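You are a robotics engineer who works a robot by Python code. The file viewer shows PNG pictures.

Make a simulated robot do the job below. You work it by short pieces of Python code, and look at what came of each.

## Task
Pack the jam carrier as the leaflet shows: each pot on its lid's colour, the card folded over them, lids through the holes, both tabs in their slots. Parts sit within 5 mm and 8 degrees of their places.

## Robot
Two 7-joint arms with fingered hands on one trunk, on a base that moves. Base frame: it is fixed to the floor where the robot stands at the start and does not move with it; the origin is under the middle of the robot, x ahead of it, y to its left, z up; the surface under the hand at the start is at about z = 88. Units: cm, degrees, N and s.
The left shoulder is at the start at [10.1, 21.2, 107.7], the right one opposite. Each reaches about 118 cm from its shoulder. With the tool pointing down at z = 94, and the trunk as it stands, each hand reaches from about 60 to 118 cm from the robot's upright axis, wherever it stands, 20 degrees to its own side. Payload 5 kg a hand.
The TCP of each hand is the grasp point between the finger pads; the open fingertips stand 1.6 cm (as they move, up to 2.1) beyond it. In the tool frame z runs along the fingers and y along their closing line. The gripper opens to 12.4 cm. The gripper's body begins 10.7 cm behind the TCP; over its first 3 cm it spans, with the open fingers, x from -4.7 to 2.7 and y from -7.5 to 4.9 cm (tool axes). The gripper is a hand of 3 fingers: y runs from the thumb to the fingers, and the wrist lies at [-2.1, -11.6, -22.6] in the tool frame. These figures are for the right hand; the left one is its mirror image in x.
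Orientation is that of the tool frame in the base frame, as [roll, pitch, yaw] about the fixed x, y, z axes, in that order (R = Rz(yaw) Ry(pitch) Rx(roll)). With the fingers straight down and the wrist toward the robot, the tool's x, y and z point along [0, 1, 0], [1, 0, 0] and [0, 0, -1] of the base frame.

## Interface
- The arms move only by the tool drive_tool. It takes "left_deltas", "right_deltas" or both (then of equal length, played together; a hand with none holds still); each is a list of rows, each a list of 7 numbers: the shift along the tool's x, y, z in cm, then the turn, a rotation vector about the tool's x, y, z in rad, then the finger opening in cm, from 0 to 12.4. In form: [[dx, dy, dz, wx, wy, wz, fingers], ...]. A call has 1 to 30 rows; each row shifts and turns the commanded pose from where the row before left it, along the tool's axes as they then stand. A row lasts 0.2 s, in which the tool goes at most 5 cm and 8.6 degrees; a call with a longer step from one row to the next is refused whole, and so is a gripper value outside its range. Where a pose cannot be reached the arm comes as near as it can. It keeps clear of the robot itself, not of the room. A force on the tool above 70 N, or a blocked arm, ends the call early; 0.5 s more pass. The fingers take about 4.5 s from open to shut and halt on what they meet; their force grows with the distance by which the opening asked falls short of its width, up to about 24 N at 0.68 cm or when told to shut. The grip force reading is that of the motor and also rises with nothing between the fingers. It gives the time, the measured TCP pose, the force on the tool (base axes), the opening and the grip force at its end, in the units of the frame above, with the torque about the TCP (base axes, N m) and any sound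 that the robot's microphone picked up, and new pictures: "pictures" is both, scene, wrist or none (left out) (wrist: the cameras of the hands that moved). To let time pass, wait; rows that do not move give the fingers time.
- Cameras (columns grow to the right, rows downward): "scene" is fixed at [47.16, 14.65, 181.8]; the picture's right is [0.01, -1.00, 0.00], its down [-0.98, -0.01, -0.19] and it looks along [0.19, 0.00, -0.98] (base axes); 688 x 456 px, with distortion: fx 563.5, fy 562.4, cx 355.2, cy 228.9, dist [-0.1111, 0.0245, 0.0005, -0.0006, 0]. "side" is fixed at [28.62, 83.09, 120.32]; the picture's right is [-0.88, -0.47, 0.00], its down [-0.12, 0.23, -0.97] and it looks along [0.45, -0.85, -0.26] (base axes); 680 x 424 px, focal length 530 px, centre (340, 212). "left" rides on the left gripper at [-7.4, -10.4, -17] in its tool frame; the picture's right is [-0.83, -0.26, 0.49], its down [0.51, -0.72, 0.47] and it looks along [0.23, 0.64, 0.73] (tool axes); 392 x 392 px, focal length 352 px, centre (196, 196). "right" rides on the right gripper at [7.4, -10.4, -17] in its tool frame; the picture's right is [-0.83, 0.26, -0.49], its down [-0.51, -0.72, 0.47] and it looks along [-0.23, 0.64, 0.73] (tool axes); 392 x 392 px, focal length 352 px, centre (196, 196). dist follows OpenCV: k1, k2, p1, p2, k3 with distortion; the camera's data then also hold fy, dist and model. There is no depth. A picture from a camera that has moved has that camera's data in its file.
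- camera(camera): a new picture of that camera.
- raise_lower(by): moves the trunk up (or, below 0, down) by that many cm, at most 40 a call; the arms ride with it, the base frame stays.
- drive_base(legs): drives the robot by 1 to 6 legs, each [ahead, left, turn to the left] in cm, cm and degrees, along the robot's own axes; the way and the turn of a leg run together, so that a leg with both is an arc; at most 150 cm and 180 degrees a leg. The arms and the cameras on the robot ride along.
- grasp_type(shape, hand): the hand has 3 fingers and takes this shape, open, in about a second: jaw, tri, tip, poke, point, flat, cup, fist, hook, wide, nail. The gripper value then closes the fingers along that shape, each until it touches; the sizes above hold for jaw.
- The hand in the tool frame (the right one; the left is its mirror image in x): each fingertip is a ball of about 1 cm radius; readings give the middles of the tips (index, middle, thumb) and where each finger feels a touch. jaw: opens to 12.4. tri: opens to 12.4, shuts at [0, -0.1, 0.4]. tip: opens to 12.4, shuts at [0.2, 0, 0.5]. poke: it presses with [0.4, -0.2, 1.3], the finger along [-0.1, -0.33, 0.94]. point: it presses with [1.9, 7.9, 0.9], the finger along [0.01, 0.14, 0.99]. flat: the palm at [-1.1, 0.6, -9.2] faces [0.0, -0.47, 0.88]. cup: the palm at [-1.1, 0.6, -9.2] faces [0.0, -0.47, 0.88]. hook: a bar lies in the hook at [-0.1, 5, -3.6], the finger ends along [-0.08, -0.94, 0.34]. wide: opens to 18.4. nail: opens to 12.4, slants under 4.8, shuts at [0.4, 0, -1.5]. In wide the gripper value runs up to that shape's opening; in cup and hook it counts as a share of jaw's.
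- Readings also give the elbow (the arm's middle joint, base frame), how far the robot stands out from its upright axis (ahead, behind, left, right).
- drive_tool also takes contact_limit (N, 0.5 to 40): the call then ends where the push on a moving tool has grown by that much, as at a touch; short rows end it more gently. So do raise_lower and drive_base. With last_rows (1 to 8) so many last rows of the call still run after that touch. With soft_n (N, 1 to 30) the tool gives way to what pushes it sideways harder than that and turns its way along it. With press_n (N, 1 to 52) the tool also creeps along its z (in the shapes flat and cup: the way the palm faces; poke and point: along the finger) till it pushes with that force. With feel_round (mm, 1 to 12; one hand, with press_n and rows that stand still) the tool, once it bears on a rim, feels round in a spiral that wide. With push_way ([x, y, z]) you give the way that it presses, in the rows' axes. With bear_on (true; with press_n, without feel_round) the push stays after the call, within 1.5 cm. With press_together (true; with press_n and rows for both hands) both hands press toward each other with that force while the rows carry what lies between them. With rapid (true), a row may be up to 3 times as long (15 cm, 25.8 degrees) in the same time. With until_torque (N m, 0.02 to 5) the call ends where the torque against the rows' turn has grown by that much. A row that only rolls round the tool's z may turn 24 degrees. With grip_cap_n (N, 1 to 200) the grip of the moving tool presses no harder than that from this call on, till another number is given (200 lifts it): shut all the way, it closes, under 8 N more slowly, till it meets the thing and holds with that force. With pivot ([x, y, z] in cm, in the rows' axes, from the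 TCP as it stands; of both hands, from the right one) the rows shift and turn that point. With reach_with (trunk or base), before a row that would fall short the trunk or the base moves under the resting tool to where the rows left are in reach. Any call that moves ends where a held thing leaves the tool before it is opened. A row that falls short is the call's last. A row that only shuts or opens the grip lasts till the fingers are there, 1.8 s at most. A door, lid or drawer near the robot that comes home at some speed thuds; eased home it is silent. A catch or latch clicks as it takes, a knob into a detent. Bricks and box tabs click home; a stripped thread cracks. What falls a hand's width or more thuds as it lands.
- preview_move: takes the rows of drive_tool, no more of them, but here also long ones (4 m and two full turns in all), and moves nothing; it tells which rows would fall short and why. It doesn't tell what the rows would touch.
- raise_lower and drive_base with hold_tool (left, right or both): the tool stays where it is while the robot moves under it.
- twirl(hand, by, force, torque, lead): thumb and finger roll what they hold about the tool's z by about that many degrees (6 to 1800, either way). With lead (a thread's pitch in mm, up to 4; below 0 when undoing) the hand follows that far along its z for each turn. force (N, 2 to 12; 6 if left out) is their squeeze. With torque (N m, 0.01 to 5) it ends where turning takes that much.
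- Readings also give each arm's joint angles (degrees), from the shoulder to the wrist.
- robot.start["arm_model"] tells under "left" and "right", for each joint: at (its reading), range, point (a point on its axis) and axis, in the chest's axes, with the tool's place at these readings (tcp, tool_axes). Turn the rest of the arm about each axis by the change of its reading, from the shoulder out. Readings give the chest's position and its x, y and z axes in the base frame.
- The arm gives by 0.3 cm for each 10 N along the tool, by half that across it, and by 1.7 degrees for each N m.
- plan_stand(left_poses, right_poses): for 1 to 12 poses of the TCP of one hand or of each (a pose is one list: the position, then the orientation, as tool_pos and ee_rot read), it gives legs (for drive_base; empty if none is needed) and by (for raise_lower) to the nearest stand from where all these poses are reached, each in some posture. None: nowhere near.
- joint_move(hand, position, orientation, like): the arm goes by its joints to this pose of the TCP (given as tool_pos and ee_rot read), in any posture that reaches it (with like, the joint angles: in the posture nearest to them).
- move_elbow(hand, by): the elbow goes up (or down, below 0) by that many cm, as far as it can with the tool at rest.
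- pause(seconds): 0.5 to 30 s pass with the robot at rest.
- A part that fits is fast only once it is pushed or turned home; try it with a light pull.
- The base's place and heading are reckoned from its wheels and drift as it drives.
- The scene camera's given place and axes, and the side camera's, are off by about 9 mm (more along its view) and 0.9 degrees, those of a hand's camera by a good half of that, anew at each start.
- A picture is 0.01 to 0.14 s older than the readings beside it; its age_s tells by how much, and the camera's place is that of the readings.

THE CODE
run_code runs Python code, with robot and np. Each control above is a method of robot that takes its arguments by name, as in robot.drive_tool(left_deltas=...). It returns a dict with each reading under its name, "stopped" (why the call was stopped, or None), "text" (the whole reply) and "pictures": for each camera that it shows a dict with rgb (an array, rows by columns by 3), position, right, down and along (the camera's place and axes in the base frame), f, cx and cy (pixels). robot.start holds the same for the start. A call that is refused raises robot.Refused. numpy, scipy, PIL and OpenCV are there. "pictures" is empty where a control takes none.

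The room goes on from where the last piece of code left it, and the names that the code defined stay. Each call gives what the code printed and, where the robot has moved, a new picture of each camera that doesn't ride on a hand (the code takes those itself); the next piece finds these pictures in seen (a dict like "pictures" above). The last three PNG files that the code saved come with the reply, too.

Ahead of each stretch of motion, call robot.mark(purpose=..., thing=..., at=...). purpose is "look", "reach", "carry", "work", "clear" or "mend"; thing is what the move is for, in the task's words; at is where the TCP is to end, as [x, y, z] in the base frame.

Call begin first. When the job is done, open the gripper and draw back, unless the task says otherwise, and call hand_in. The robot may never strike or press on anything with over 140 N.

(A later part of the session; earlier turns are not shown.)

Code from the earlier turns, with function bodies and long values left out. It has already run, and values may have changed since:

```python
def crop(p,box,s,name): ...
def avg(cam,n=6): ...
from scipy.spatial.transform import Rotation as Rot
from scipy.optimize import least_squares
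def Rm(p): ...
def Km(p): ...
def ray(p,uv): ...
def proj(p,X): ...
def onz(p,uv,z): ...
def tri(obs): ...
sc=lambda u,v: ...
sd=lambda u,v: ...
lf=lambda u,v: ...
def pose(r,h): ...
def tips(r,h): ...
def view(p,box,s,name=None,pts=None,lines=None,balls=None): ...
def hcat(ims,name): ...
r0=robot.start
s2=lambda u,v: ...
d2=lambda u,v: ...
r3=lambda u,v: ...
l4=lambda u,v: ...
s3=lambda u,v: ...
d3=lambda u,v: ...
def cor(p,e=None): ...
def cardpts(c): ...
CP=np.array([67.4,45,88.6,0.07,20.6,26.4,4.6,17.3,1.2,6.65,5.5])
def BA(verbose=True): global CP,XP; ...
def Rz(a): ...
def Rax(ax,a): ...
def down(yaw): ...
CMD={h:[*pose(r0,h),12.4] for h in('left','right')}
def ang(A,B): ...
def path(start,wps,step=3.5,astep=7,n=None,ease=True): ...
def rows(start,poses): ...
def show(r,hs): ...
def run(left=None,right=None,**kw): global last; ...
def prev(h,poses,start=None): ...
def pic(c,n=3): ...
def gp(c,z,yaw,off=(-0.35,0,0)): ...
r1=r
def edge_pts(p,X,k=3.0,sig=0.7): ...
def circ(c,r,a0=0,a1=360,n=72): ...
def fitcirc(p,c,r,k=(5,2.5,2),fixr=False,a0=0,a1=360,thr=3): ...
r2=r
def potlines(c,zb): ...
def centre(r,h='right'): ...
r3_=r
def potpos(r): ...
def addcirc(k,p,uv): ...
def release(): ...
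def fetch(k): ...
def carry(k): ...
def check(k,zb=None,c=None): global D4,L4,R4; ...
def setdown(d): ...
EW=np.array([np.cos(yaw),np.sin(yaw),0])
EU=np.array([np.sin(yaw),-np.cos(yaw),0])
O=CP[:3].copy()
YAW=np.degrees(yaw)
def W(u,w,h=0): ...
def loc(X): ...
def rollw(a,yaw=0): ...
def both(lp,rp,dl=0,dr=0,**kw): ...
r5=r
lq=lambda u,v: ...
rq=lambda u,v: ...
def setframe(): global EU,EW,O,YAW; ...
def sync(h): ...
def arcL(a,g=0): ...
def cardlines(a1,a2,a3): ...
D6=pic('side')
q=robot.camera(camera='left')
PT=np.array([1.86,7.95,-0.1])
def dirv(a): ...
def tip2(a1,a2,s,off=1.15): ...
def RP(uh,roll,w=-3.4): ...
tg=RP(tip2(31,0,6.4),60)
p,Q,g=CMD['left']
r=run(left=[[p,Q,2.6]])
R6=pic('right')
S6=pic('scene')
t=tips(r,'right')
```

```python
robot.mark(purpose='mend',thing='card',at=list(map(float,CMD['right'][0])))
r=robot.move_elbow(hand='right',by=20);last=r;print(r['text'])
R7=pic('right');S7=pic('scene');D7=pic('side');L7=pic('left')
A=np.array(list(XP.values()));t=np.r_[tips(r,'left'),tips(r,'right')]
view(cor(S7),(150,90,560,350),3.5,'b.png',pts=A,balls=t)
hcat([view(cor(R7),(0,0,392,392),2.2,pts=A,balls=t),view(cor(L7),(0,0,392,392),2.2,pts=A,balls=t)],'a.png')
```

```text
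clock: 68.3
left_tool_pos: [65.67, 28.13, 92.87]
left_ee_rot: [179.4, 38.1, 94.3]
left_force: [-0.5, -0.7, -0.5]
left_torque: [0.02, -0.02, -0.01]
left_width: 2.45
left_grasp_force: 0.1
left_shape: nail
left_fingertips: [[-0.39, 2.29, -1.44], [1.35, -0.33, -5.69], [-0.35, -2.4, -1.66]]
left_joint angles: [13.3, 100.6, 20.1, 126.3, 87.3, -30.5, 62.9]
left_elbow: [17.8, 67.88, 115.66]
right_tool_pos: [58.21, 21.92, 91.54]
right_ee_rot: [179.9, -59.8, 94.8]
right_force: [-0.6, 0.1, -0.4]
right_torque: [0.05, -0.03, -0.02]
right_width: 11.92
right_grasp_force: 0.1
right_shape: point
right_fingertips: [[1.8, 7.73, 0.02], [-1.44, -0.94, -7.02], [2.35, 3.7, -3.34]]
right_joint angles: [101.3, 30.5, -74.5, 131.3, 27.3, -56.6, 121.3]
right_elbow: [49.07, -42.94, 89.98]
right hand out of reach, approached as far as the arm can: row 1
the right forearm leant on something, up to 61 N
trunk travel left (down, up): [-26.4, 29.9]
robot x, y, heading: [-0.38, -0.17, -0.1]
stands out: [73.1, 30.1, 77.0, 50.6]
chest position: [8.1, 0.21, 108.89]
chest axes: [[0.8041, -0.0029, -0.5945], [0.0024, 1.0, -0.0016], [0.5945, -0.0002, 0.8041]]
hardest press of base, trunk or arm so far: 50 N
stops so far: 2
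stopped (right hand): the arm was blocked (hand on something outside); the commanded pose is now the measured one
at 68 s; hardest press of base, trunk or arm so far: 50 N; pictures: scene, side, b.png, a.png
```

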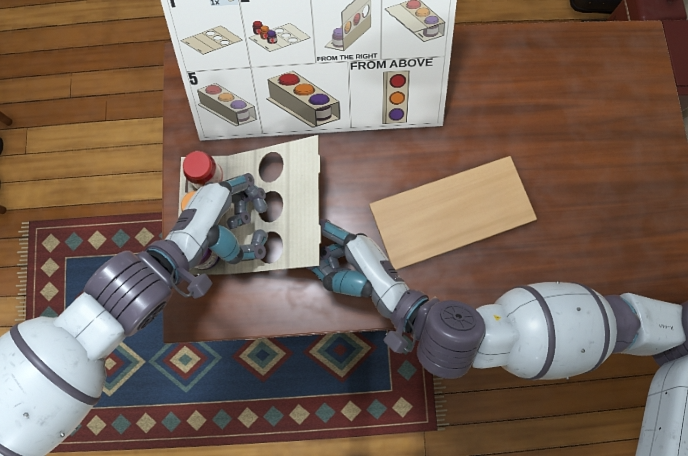

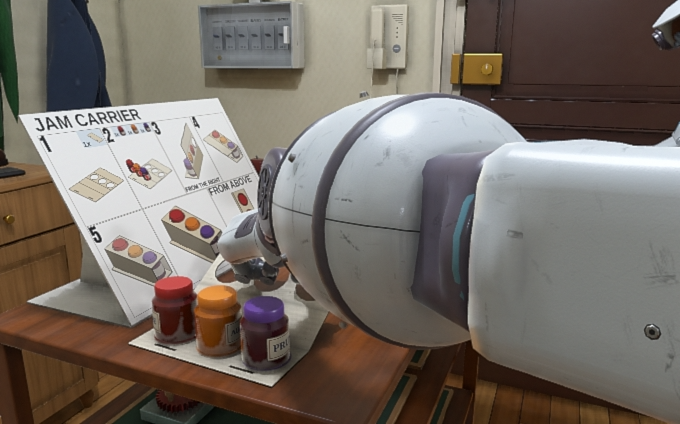

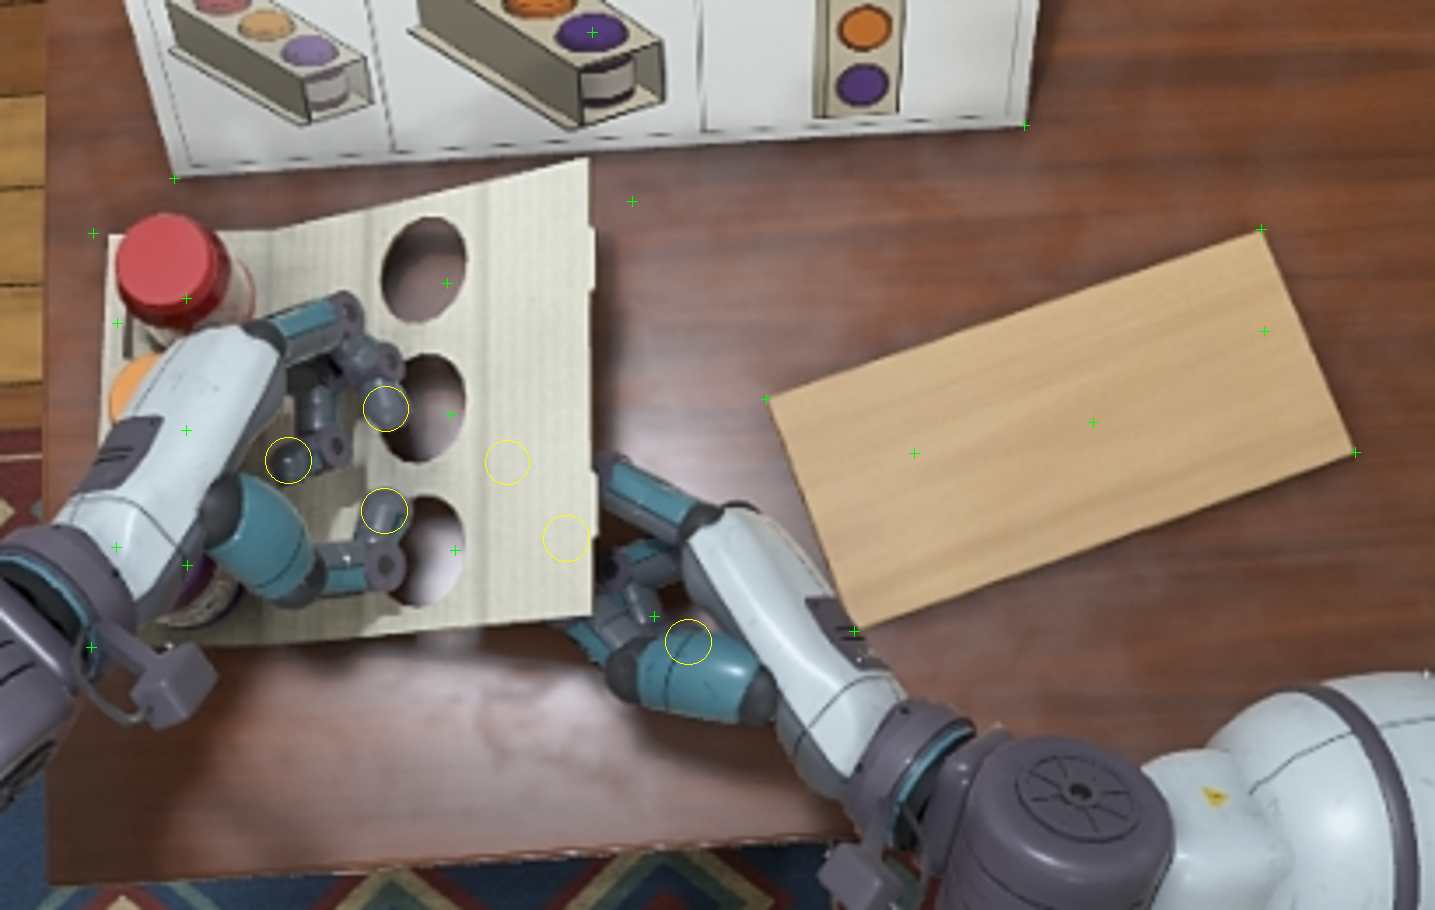

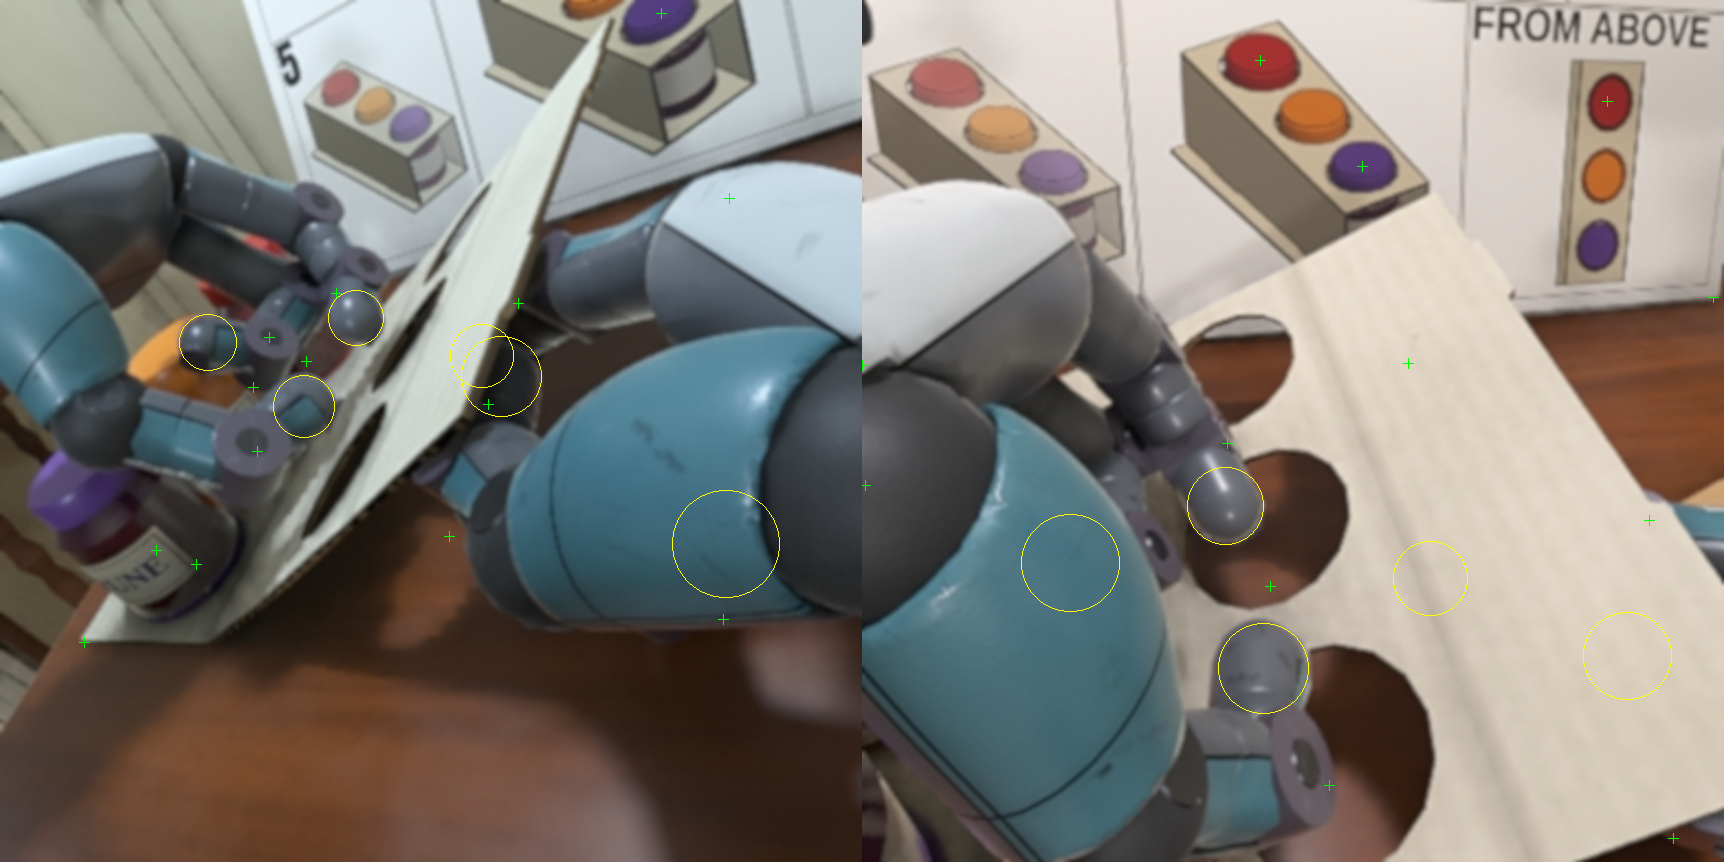

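```python
AM=robot.start['arm_model']
def fk(h,q,r):
    m=AM[h];Rr=np.eye(3);t=np.zeros(3);P=[];Ax=[]
    for i in range(7):
        p=np.array(m['point'][i]);a=np.array(m['axis'][i]);P.append(Rr@p+t);Ax.append(Rr@a)
        M=Rax(a,q[i]-m['at'][i]);t=t+Rr@(p-M@p);Rr=Rr@M
    C=np.array(r['chest axes']).T;c=np.array(r['chest position'])
    return (np.array(P)@C.T+c,np.array(Ax)@C.T,C@(Rr@np.array(m['tcp'])+t)+c,C@Rr@np.array(m['tool_axes']).T)
def jac(P,Ax,p): return np.r_[np.cross(Ax,p-P).T,Ax.T*30]
def follow(h,q,r,poses,wt=np.ones(7)):
    q=np.array(q,float);out=[]
    for ps in poses:
        for it in range(60):
            P,Ax,p,Q=fk(h,q,r);e=np.r_[ps[0]-p,Rot.from_matrix(ps[1]@Q.T).as_rotvec()*30];n=np.linalg.norm(e)
            if n<.03:break
            J=jac(P,Ax,p)*wt;q+=np.degrees(wt*(J.T@np.linalg.solve(J@J.T+.5*np.eye(6),e*min(1,1.5/n))))
        out.append(q.copy())
    return out
TO,TU,TW=O.copy(),EU.copy(),EW.copy()
def tabledist(X):
    d=X-TO;u=d@TU;w=d@TW;z=X[...,2]
    return np.sqrt(np.maximum(-2.4-u,0)**2+np.maximum(-21.2-w,0)**2+np.maximum(z-88,0)**2)
def clear(h,q,r):
    P=fk(h,q,r)[0];s=np.linspace(0,1,21);X=P[3]+s[:,None]*(P[5]-P[3])
    rad=np.interp(s,[0,.3,.45,.6,.75,.88,1],[7,5.5,6,7.5,7,5,5.5]);return (tabledist(X)-rad).min(),P[3],P[5]
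for rr in(r0,r1,r2,r3_,r5,last):
    P,Ax,p,Q=fk('right',rr['right_joint angles'],rr);print(p-rr['right_tool_pos'],P[3],rr['right_elbow'],clear('right',rr['right_joint angles'],rr))
# does least joint motion predict the elbow?
for a,b in((r0,r1),(r2,r3_),(r5,last)):
    qs=follow('right',a['right_joint angles'],a,path([*pose(a,'right'),0],[(*pose(b,'right'),0)]));print(qs[-1],b['right_joint angles'],fk('right',qs[-1],a)[0][3],b['right_elbow'])
for back in(0,2,4,6):
    rb=dict(last);rb['chest position']=np.array(last['chest position'])-[back,0,0]
    q=follow('right',last['right_joint angles'],rb,[pose(last,'right')])[-1];print(back,q,clear('right',q,rb))
for i in range(8):
    P,Ax,p,Q=fk('right',q,rb);n=np.linalg.svd(jac(P,Ax,p))[2][-1]
    if fk('right',q+n,rb)[0][3][2]<P[3][2]:n=-n
    q=follow('right',q+8*n,rb,[pose(last,'right')])[-1];print(q,clear('right',q,rb))
```

```text
[-0.04 -0.17  0.  ] [ 54.31 -39.7  107.34] [54.52, -39.61, 107.25] (np.float64(12.336765350886509), array([ 54.31, -39.7 , 107.34]), array([ 67.18, -10.63, 138.2 ]))
[-0.03 -0.12  0.03] [ 52.27 -42.05  98.6 ] [52.41, -42.02, 98.64] (np.float64(3.691500821517103), array([ 52.27, -42.05,  98.6 ]), array([ 61.8 ,  -5.71, 122.08]))
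[-0.18 -0.04 -0.09] [ 50.5  -46.64 103.5 ] [50.58, -46.37, 103.78] (np.float64(8.907732894824989), array([ 50.5 , -46.64, 103.5 ]), array([ 62.08,  -5.52, 115.24]))
[0.02 0.03 0.03] [ 57.44 -14.85 112.48] [57.47, -14.47, 112.37] (np.float64(17.481593345575305), array([ 57.44, -14.85, 112.48]), array([ 65.44,  28.61, 115.71]))
[ 0.13 -0.07  0.01] [ 41.22 -55.81  95.83] [41.13, -55.77, 95.6] (np.float64(7.067912214525752), array([ 41.22, -55.81,  95.83]), array([ 49.9 , -13.28, 104.71]))
[-0.14  0.1   0.23] [ 48.91 -42.39  90.35] [49.07, -42.94, 89.98] (np.float64(-1.6582803051845687), array([ 48.91, -42.39,  90.35]), array([ 48.16,   0.57, 101.19]))
[104.47  23.35 -43.63 114.37  71.74 -96.08  15.05] [111.5, 29.1, -52.9, 114.4, 77.1, -87.4, 17.5] [ 52.58 -37.97  93.19] [52.41, -42.02, 98.64]
[123.58  -4.55 -76.59  80.49  74.2  -67.28  16.9 ] [131.9, -3.3, -86.7, 80.6, 83.4, -58.5, 19.0] [ 57.39 -14.   106.08] [57.47, -14.47, 112.37]
[ 99.91  30.01 -73.27 131.46  27.38 -57.67 120.04] [101.3, 30.5, -74.5, 131.3, 27.3, -56.6, 121.3] [ 49.11 -42.21  89.21] [49.07, -42.94, 89.98]
0 [101.28  30.68 -74.6  131.1   27.56 -56.3  121.11] (np.float64(-1.5836802724459602), array([ 48.84, -42.52,  90.36]), array([ 48.35,   0.48, 101.04]))
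2 [102.02  30.83 -74.53 128.61  29.11 -54.09 119.77] (np.float64(0.3071138750465954), array([ 47.01, -42.63,  90.89]), array([ 48.35,   0.48, 101.04]))
4 [102.79  30.88 -74.55 126.06  30.69 -51.94 118.38] (np.float64(2.1681926259432576), array([ 45.21, -42.67,  91.43]), array([ 48.35,   0.47, 101.04]))
6 [103.6   30.81 -74.67 123.43  32.33 -49.85 116.9 ] (np.float64(3.2204461376111997), array([ 43.47, -42.61,  91.97]), array([ 48.35,   0.48, 101.04]))
[107.79  31.64 -79.15 123.43  31.2  -47.77 121.36] (np.float64(4.103189719137951), array([ 44.16, -43.18,  94.76]), array([ 48.35,   0.48, 101.04]))
[111.97  32.18 -83.6  123.43  29.84 -45.82 125.91] (np.float64(5.032510523058143), array([ 44.74, -43.54,  97.53]), array([ 48.35,   0.48, 101.04]))
[116.1   32.44 -88.   123.43  28.26 -43.99 130.56] (np.float64(5.990437153169665), array([ 45.24, -43.71, 100.27]), array([ 48.35,   0.48, 101.04]))
[120.16  32.43 -92.31 123.43  26.46 -42.31 135.33] (np.float64(6.925097967038461), array([ 45.64, -43.7 , 102.96]), array([ 48.35,   0.48, 101.04]))
[124.11  32.17 -96.52 123.43  24.44 -40.76 140.22] (np.float64(7.548824958254389), array([ 45.95, -43.52, 105.6 ]), array([ 48.35,   0.48, 101.04]))
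[ 127.94   31.68 -100.6   123.43   22.2   -39.37  145.26] (np.float64(7.651593839069797), array([ 46.17, -43.19, 108.19]), array([ 48.35,   0.48, 101.04]))
[ 131.63   30.98 -104.54  123.43   19.75  -38.13  150.42] (np.float64(7.651351127810688), array([ 46.32, -42.71, 110.71]), array([ 48.35,   0.48, 101.04]))
[ 135.17   30.08 -108.32  123.44   17.1   -37.05  155.73] (np.float64(7.651027294007699), array([ 46.39, -42.09, 113.16]), array([ 48.35,   0.48, 101.04]))
at 68 s; hardest press of base, trunk or arm so far: 50 N; pictures: none, as the robot has not moved
```

```python
robot.mark(purpose='mend',thing='card',at=list(map(float,CMD['right'][0])))
r=robot.drive_base(legs=[[-5,0,0]],hold_tool='both');last=r;print(r['text'])
c=clear('right',r['right_joint angles'],r);print(c)
if not r['stopped'] and c[0]>1.5:
    r=robot.move_elbow(hand='right',by=15);last=r;print(r['text']);print(clear('right',r['right_joint angles'],r))
R7=pic('right');S7=pic('scene');D7=pic('side');L7=pic('left')
A=np.array([XP[k] for k in XP if k.startswith('lf')]);t=np.r_[tips(r,'left'),tips(r,'right')]
hcat([view(cor(R7),(0,0,392,392),2.2,pts=A,balls=t),view(cor(L7),(0,0,392,392),2.2,pts=A,balls=t)],'a.png')
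hcat([view(cor(S7),(165,125,335,285),5),view(cor(D7),(110,250,330,400),5)],'b.png')
```

```text
clock: 69.8
left_tool_pos: [65.9, 27.86, 92.87]
left_ee_rot: [179.7, 38.1, 94.4]
left_force: [0.2, 0.6, 0.7]
left_torque: [0.02, -0.03, 0.01]
left_width: 2.45
left_grasp_force: 0.0
left_shape: nail
left_fingertips: [[-0.39, 2.29, -1.44], [1.35, -0.33, -5.69], [-0.35, -2.4, -1.66]]
left_joint angles: [4.9, 109.6, 24.0, 119.5, 94.4, -22.9, 59.5]
left_elbow: [17.03, 65.57, 120.7]
right_tool_pos: [58.33, 21.62, 91.49]
right_ee_rot: [-179.7, -59.9, 94.5]
right_force: [0.3, -0.3, 0.2]
right_torque: [0.01, -0.03, -0.04]
right_width: 11.92
right_grasp_force: 0.0
right_shape: point
right_fingertips: [[1.8, 7.73, 0.02], [-1.44, -0.94, -7.02], [2.35, 3.7, -3.34]]
right_joint angles: [103.1, 30.8, -74.5, 124.8, 31.5, -51.0, 117.7]
right_elbow: [44.8, -42.82, 91.61]
the right forearm leant on something, up to 29 N
trunk travel left (down, up): [-26.5, 29.8]
robot x, y, heading: [-5.56, 0.03, 0.0]
stands out: [78.4, 29.9, 75.1, 50.9]
chest position: [3.27, -0.13, 108.89]
chest axes: [[0.8029, -0.002, -0.5961], [0.0025, 1.0, 0.0001], [0.5961, -0.0016, 0.8029]]
hardest press of base, trunk or arm so far: 50 N
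stops so far: 2
(np.float64(2.80716969764622), array([ 44.46, -42.93,  91.48]), array([ 48.46,   0.17, 100.97]))
clock: 71.6
left_tool_pos: [66.02, 27.84, 92.71]
left_ee_rot: [179.7, 38.1, 94.4]
left_force: [-0.5, -0.3, -0.7]
left_torque: [-0.01, 0.04, 0.02]
left_width: 2.45
left_grasp_force: 0.1
left_shape: nail
left_fingertips: [[-0.39, 2.29, -1.44], [1.35, -0.33, -5.69], [-0.35, -2.4, -1.66]]
left_joint angles: [4.7, 109.7, 23.9, 119.5, 94.2, -22.7, 59.7]
left_elbow: [17.13, 65.62, 120.78]
right_tool_pos: [58.37, 21.58, 91.4]
right_ee_rot: [-179.7, -59.9, 94.5]
right_force: [0.4, -0.3, -0.2]
right_torque: [0.0, -0.01, -0.02]
right_width: 11.92
right_grasp_force: 0.0
right_shape: point
right_fingertips: [[1.8, 7.73, 0.02], [-1.44, -0.94, -7.02], [2.35, 3.7, -3.34]]
right_joint angles: [124.1, 32.2, -96.8, 124.8, 23.3, -41.8, 141.6]
right_elbow: [47.16, -43.82, 105.62]
trunk travel left (down, up): [-26.5, 29.8]
robot x, y, heading: [-5.52, 0.03, -0.1]
stands out: [78.4, 29.8, 75.0, 51.4]
chest position: [3.49, -0.1, 108.96]
chest axes: [[0.8031, -0.0021, -0.5959], [0.0027, 1.0, 0.0001], [0.5959, -0.0017, 0.8031]]
hardest press of base, trunk or arm so far: 50 N
stops so far: 2
(np.float64(7.323969704410027), array([ 47.3 , -43.86, 105.5 ]), array([ 48.67,   0.19, 100.92]))
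at 72 s; hardest press of base, trunk or arm so far: 50 N; pictures: scene, side, a.png, b.png
```

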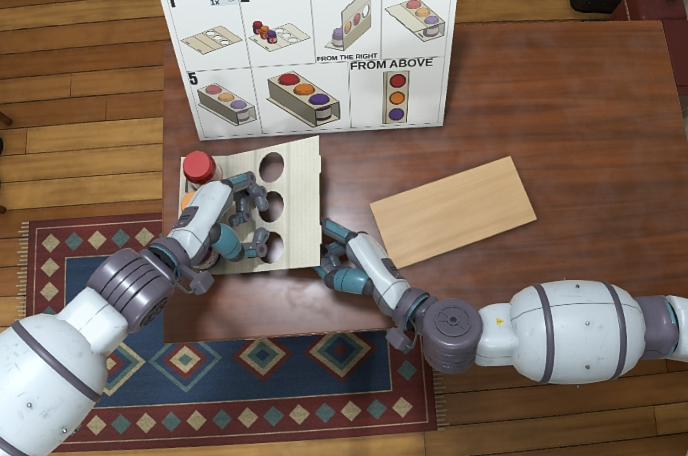

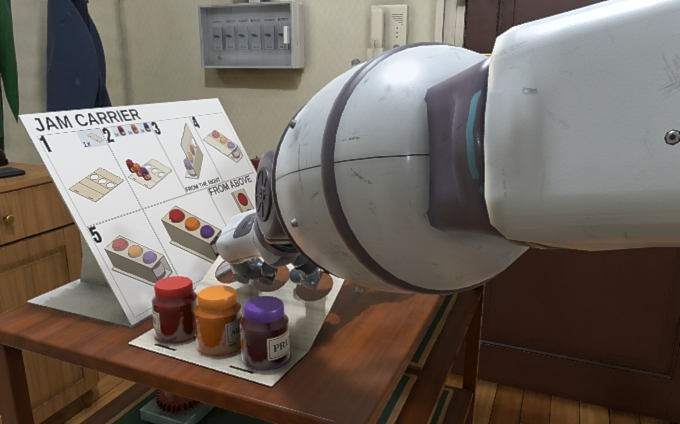

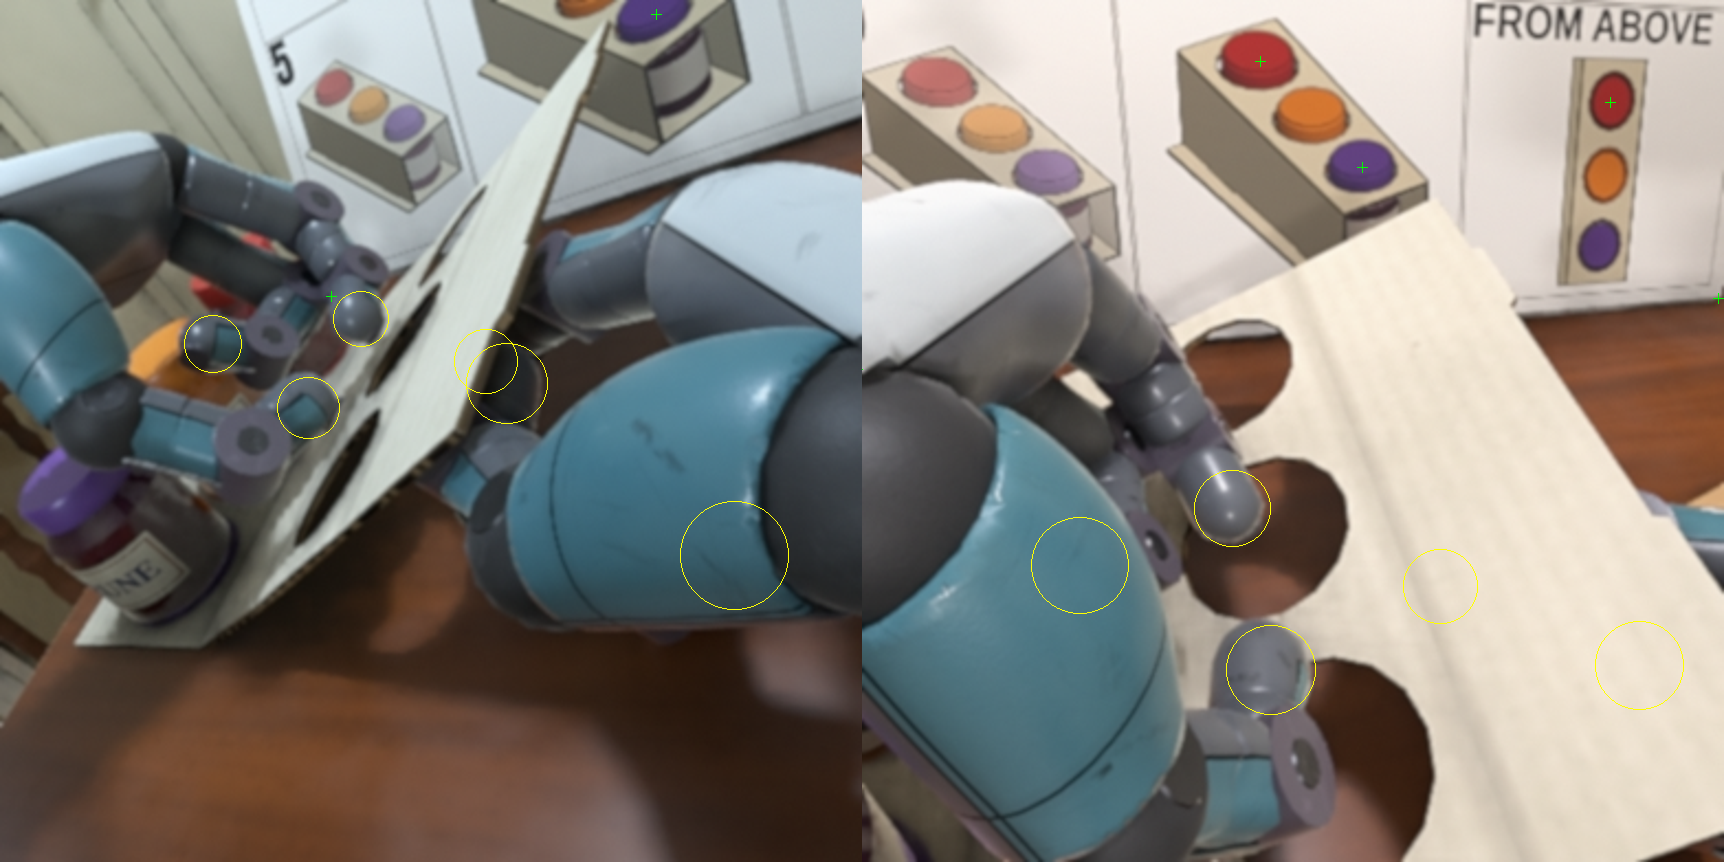

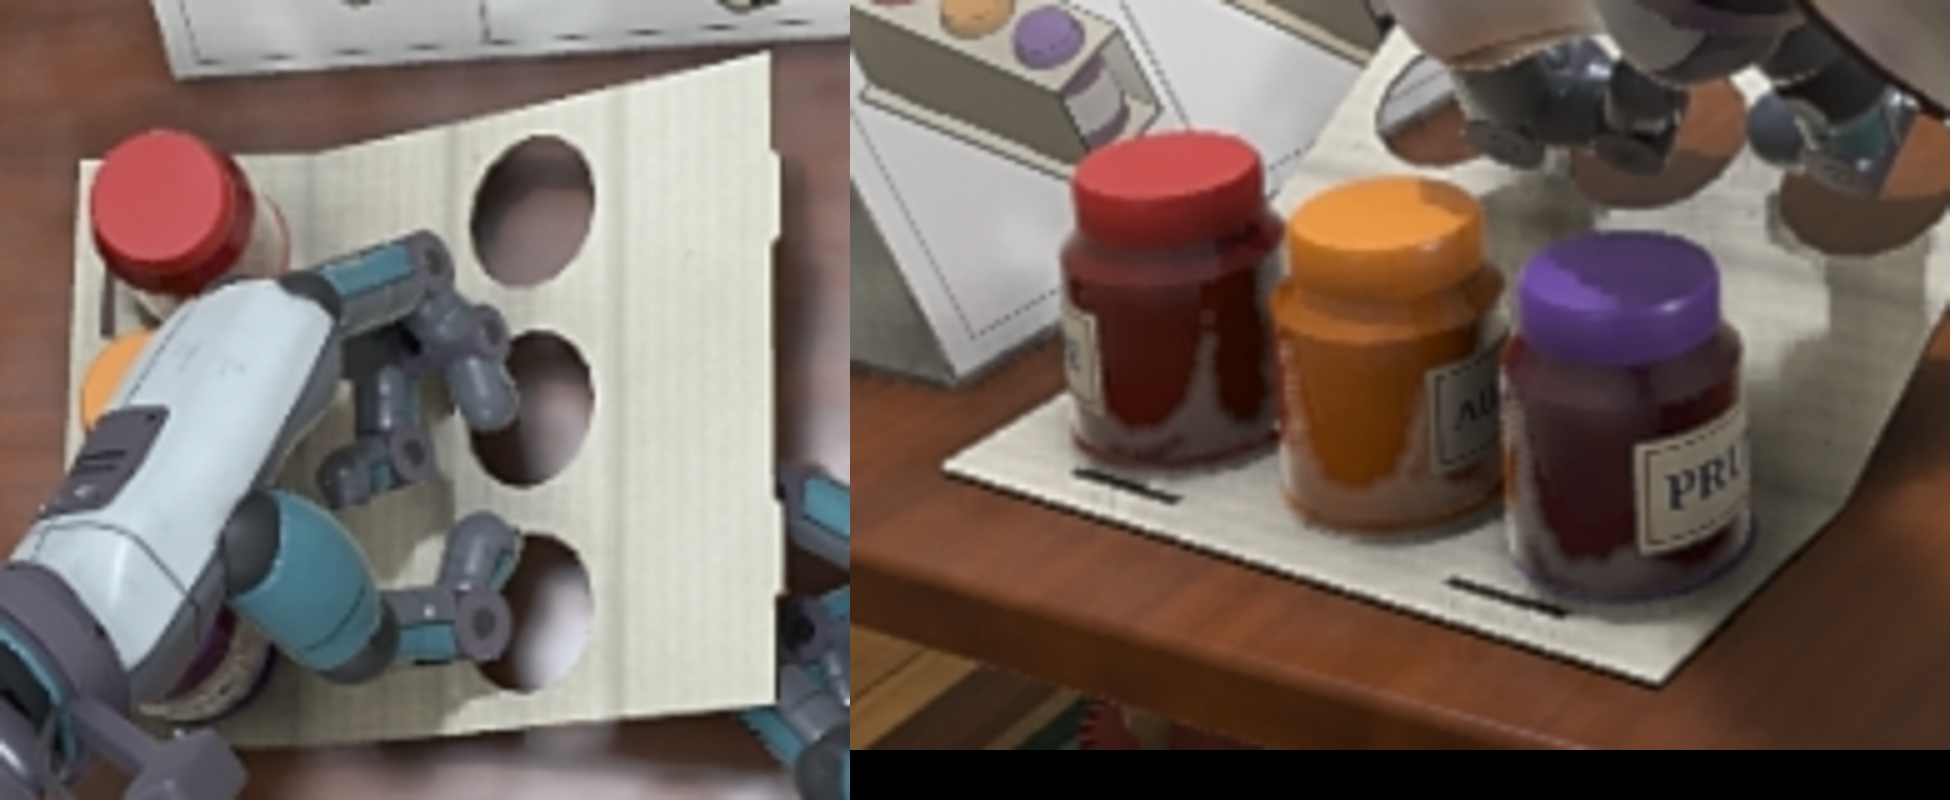

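```python
SEG=[8.06,5.98,6.86,5.72];TH=0.17
def prof(s,a,n=0.):
    """(u,h) of the point s along the card, n outward of the inner face; hinges in the mid-plane"""
    p=np.array([0,-TH/2]);t=0
    for i,l in enumerate(SEG):
        if i: t+=a[i-1]
        if s<=l+1e-6 or i==3: return p+s*dirv(t)+(n-TH/2)*dirv(t-90)
        p=p+l*dirv(t);s-=l
def cpt(x,s,w,n=0.):
    u,h=prof(s,x[3:6],n);y=np.radians(x[2])
    return np.array([x[0]+u*np.sin(y)+w*np.cos(y),x[1]-u*np.cos(y)+w*np.sin(y),CP[2]+h])
CS=np.array([CP[0],CP[1],YAW,28,0,0.])
def fitcard(obs,x0=None,pri=(2,2,5,50,50,50)):
    global CS
    x0=np.array(CS if x0 is None else x0,float);cp={id(o[0]):cor(o[0]) for o in obs}
    f=lambda x:np.r_[np.concatenate([proj(cp[id(p)],cpt(x,*sw))[0]-uv for p,uv,sw in obs]),(x-x0)/np.array(pri)*.5]
    s=least_squares(f,x0,loss='soft_l1');CS=s.x;print('card',CS,'res',s.fun[:-6])
    CP[0],CP[1],CP[3]=CS[0],CS[1],np.radians(CS[2]);setframe()
HW=10.27;SE=sum(SEG)
a=lambda u,v:(165+u/5,125+v/5);b=lambda u,v:(110+(u-850)/5,250+v/5);c=lambda u,v:(u/2.2,v/2.2);d=lambda u,v:((u-862)/2.2,v/2.2)
fitcard([(S7,a(79,159),(0,HW)),(S7,a(769,51),(SE,HW)),(S7,a(776,701),(SE,-HW)),(S7,a(533,210),(17.42,6.62)),(S7,a(318,153),(8.06,HW)),
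(D7,b(941,465),(0,HW)),(D7,b(1661,683),(0,-HW)),(D7,b(1128,485),(1.24,5.54)),(D7,b(1507,597),(1.24,-5.54)),(D7,b(1842,511),(8.06,-HW)),
(R7,c(74,644),(0,-HW)),(R7,c(203,646),(8.06,-HW)),(R7,c(457,425),(SE,-HW)),(R7,c(608,20),(SE,HW)),(L7,d(1434,198),(SE,HW))])
print(loc(tips(last,'right')),[prof(s,CS[3:]) for s in(20.9,24.5)])
print(R7['position'],pose(last,'right')[0]+pose(last,'right')[1]@np.array([7.4,-10.4,-17]))
```

```text
card [67.69 43.76  2.7  29.09 -4.47 10.74] res [ 0.18 -0.32 -0.84 -0.87 -1.07 -0.15  0.04 -0.09 -1.32 -0.29 -0.68  0.08 -0.64 -0.42 -0.81  0.11 -0.02  0.07  0.29 -1.69  1.77  1.87  0.28  2.55  0.22  2.58
  0.08 -0.51  0.39 -1.03]
[[ 20.52  -2.65   4.81]
 [ 28.54 -11.04   5.56]
 [ 23.3   -6.58   6.98]] [array([19.49,  5.76]), array([22.41,  7.83])]
[ 49.09   9.87 106.43] [ 48.96   9.76 106.35]
at 72 s; hardest press of base, trunk or arm so far: 50 N; pictures: none, as the robot has not moved
```

```python
def safe(h,poses,quiet=False):
    qs=follow(h,last[h+'_joint angles'],last,poses);cs=[clear(h,q,last) for q in qs];m=min(c[0] for c in cs)
    if not quiet: print(h,'min table clearance',round(m,1),'end q',qs[-1],'elbow',cs[-1][1],'wrist',cs[-1][2])
    return m
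for h in('left','right'): CMD[h][0],CMD[h][1]=pose(last,h)
PT=np.array([1.8,7.73,0.02])
p,Q,g=CMD['left']
lp=path(CMD['left'],[(p-3.5*Q[:,2]+[0,0,.5],Q,g),(W(6,-5,13),Q,g),(W(-8,-8,13),Q,g)],step=2.8)
rp=path(CMD['right'],[RP(tip2(a,0,s),ro,-3.3) for a,s,ro in((35,6.9,60),(45,6.5,60),(55,6.4,59),(65,6.4,57),(75,6.4,55))],step=1.0)
assert safe('left',lp)>3 and safe('right',rp)>3
robot.mark(purpose='clear',thing='card',at=list(map(float,lp[-1][0])))
r=run(left=lp)
assert not r['stopped']
robot.mark(purpose='work',thing='card',at=list(map(float,RP(tip2(90,0,6.4),50,-3.3)[0])))
r=run(right=rp);print(r['right_elbow'],r['left_elbow'],loc(tips(r,'right')))
def lines(x):
    ss=np.r_[0,np.cumsum(SEG)]
    return [np.array([cpt(x,s,w,TH/2) for s in ss]) for w in(-HW,HW)]+[np.array([cpt(x,s,-HW,TH/2),cpt(x,s,HW,TH/2)]) for s in ss]
def look(a=None):
    global R7,S7,D7,L7
    R7=pic('right');S7=pic('scene');D7=pic('side');L7=pic('left')
    ln=lines(np.r_[CS[:3],a]) if a is not None else None
    hcat([view(cor(R7),(0,0,392,392),2.2,lines=ln),view(cor(L7),(0,0,392,392),2.2,lines=ln)],'a.png')
    hcat([view(cor(S7),(125,105,315,295),4.5,lines=ln),view(cor(D7),(90,160,340,400),3.6,lines=ln)],'b.png')
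look((75,0,0))
```

```text
left min table clearance 16.9 end q [ 23.62  77.48  36.43 104.96 105.17 -68.56  26.76] elbow [ 6.24 68.23 99.05] wrist [ 46.46  65.99 117.49]
right min table clearance 7.6 end q [133.42  19.92 -94.37 120.7   35.31 -52.56 141.43] elbow [ 50.91 -34.33 112.99] wrist [ 46.65   9.63 109.43]
t 75.2 stopped None {}
left [ 59.    51.45 101.47] err [-0.32  0.07  0.35] 0.19 F [0.1, -0.2, 0.3] T [0.02, -0.01, -0.01] w 2.45 gf 0.1 tips [[-0.39, 2.29, -1.44], [1.35, -0.33, -5.69], [-0.35, -2.4, -1.66]] J [24.8, 76.9, 36.3, 105.1, 104.6, -69.7, 27.1]
t 78.1 stopped None {'right_touch': [[2.63, 8.61, 0.67], None, None]}
right [57.4  29.83 98.42] err [ 0.1  -0.    0.19] 0.4 F [0.3, -0.4, 0.0] T [0.02, -0.01, -0.03] w 0.0 gf 0.0 tips [[1.9, 7.8, -0.02], [-1.44, -0.94, -7.02], [2.31, 3.68, -3.22]] J [133.3, 19.8, -94.3, 120.6, 34.8, -52.7, 141.8]
[50.85, -34.29, 112.91] [6.09, 68.02, 99.25] [[ 12.39  -3.13  11.91]
 [ 20.02 -11.9   13.11]
 [ 14.77  -7.27  14.05]]
at 78 s; hardest press of base, trunk or arm so far: 50 N; pictures: scene, side, a.png, b.png
```

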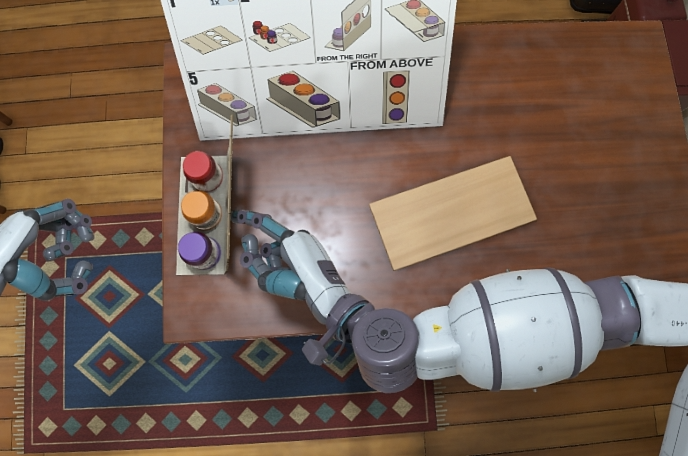

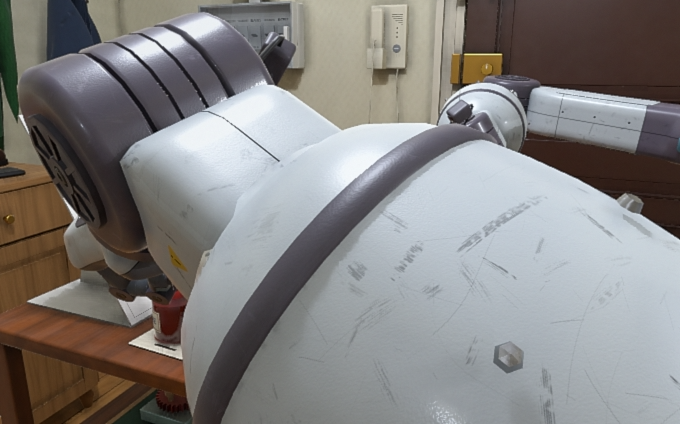

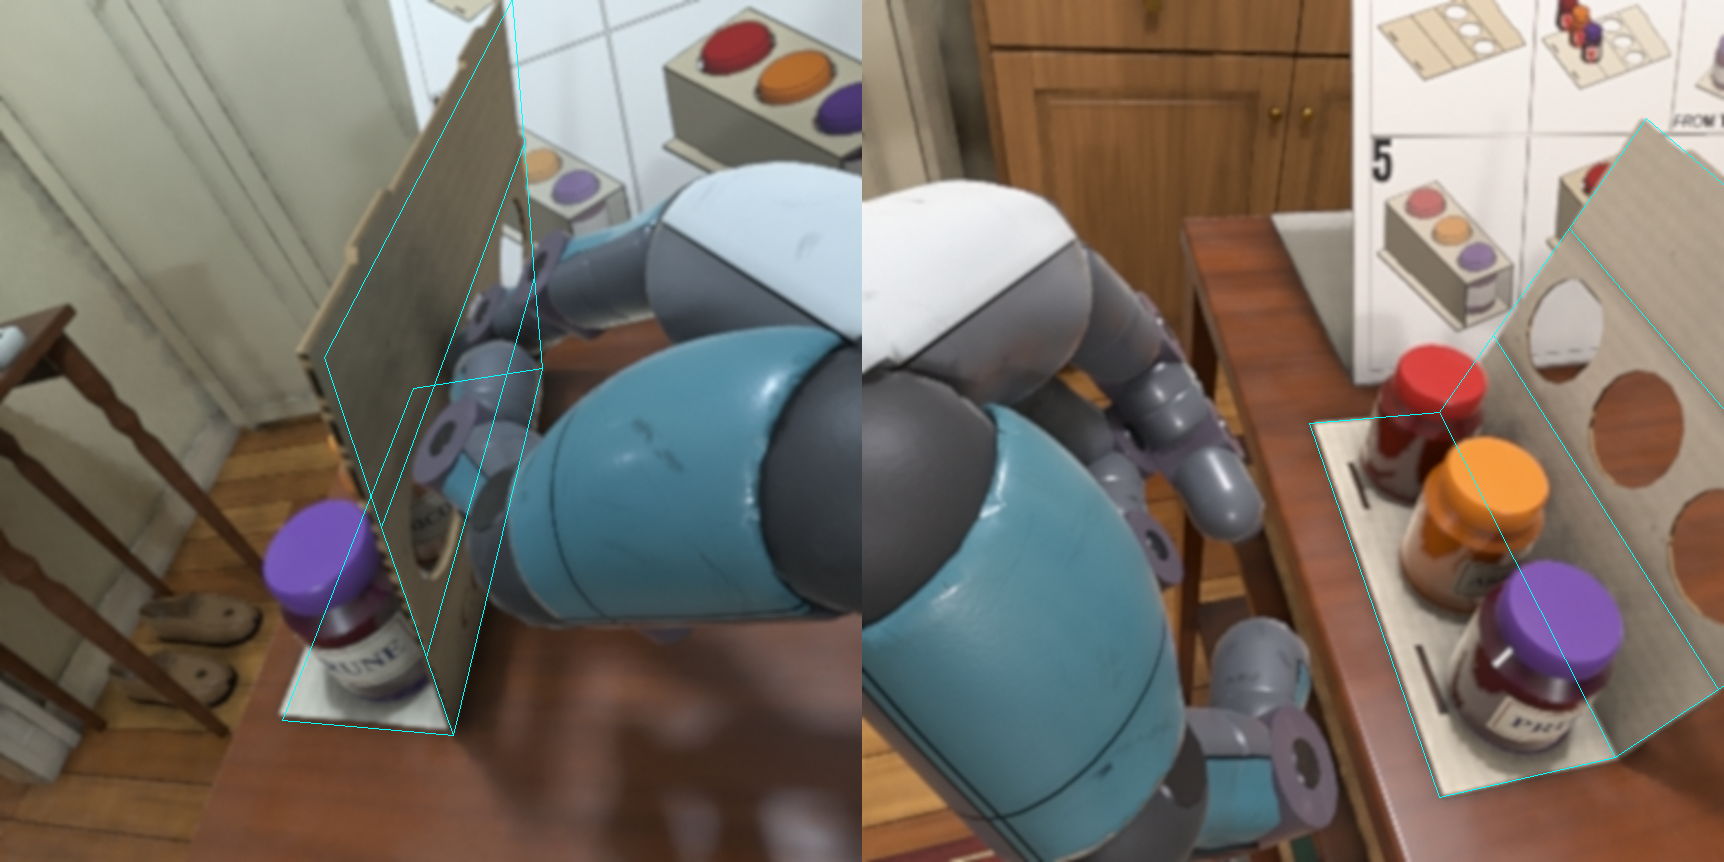

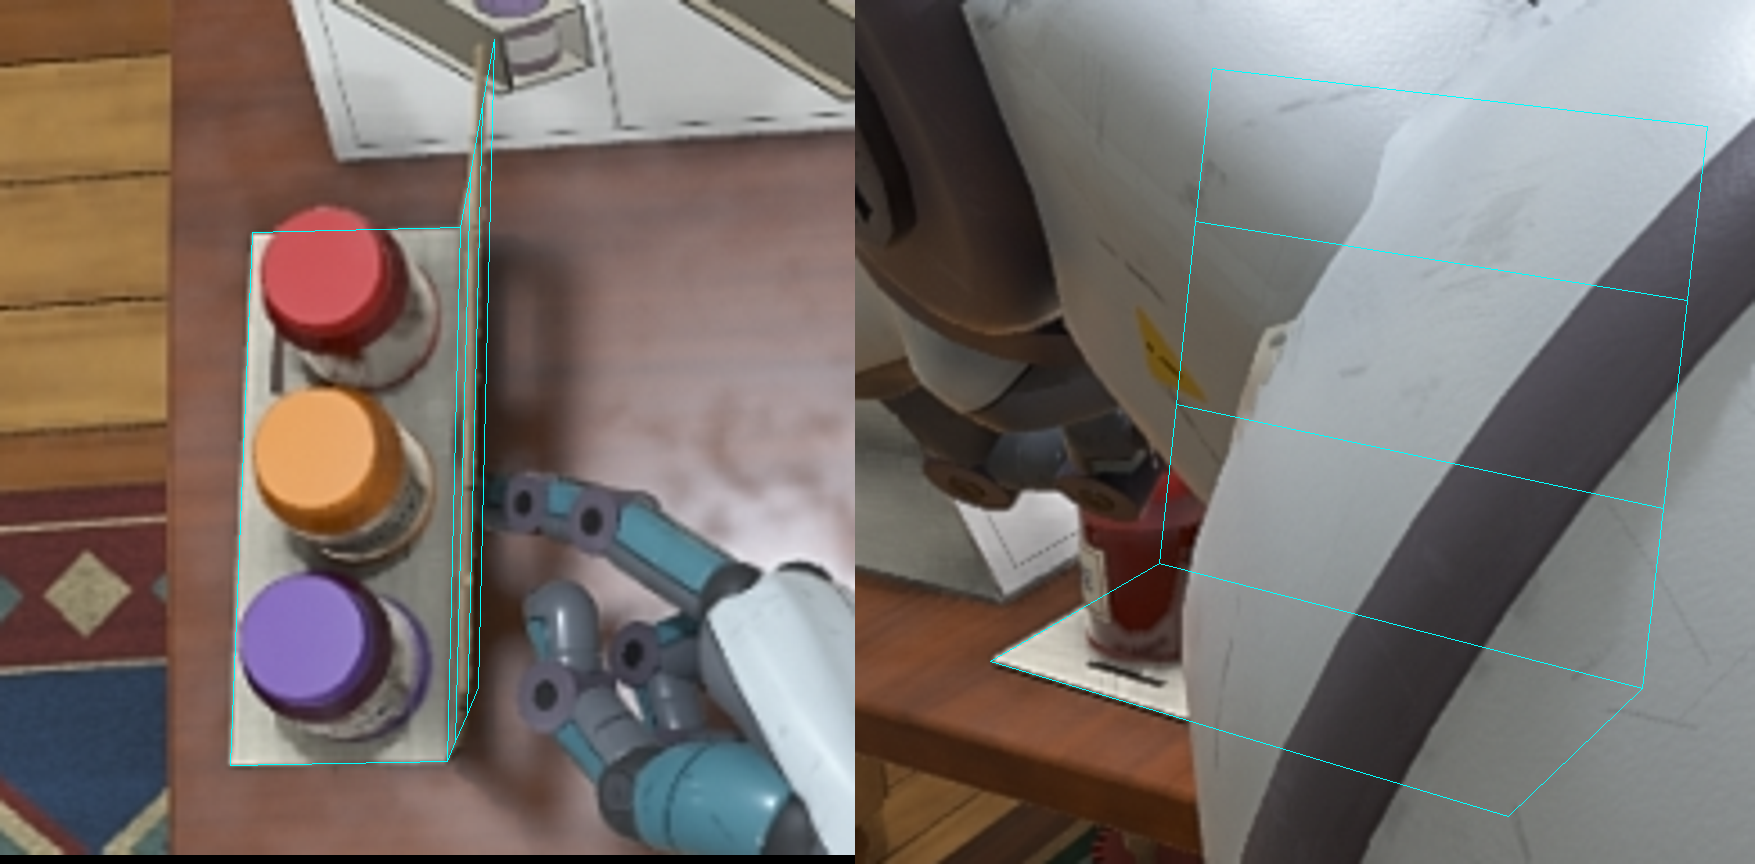

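```python
a=lambda u,v:(125+u/4.5,105+v/4.5);b=lambda u,v:(90+(u-855)/3.6,160+v/3.6)
fitcard([(S7,a(251,233),(0,HW)),(S7,a(229,764),(0,-HW)),(S7,a(446,761),(8.06,-HW)),(S7,a(458,228),(8.06,HW)),(D7,b(990,661),(0,HW)),(D7,b(1126,674),(1.24,5.54))],x0=np.r_[CS[:3],75,1,0])
def pots(p,**kw):
    for w in(6.62,0,-6.62):
        c,rr,e=fitcirc(p,W(4.64,w,6.8),2.17,k=(2.5,1.5) if p['cam']=='scene' else (5,2),**kw);print(p['cam'],w,loc(c)-[4.64,w,6.8],round(rr,2),round(e,3))
pots(S7);pots(L7)
print(loc(onz(cor(L7),[d(1310,424),d(1440,796),d(1615,757),d(1432,679),d(1360,486)],CP[2])))
ln=[circ(W(4.64,w),2.8) for w in(6.62,0,-6.62)]+[circ(W(4.64,w,6.8),2.17) for w in(6.62,0,-6.62)]
hcat([view(cor(S7),(170,145,240,280),7,lines=ln),view(cor(L7),(195,150,392,370),4.4,lines=ln)],'a.png')
```

```text
card [67.64 43.79  2.78 75.    1.    0.  ] res [-0.06 -0.05  0.01  0.47  0.12  0.27  0.24 -0.18  0.   -0.29 -0.44  0.11]
scene 6.62 [ 0. -0. -0.] 2.16 0.022
scene 0 [-0.01 -0.01 -0.  ] 2.17 0.016
scene -6.62 [-0.24 -0.05 -0.  ] 2.17 0.022
left 6.62 [ 0.14 -0.13 -0.  ] 2.09 0.014
left 0 [ 0.17  0.02 -0.  ] 2.16 0.015
left -6.62 [-0.07 -0.02 -0.  ] 2.15 0.014
[[  0.05  10.19   0.  ]
 [  0.   -10.2    0.  ]
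 [  8.01 -10.22   0.  ]
 [  1.47  -5.53   0.  ]
 [  1.56   5.43   0.  ]]
at 78 s; hardest press of base, trunk or arm so far: 50 N; pictures: a.png
```

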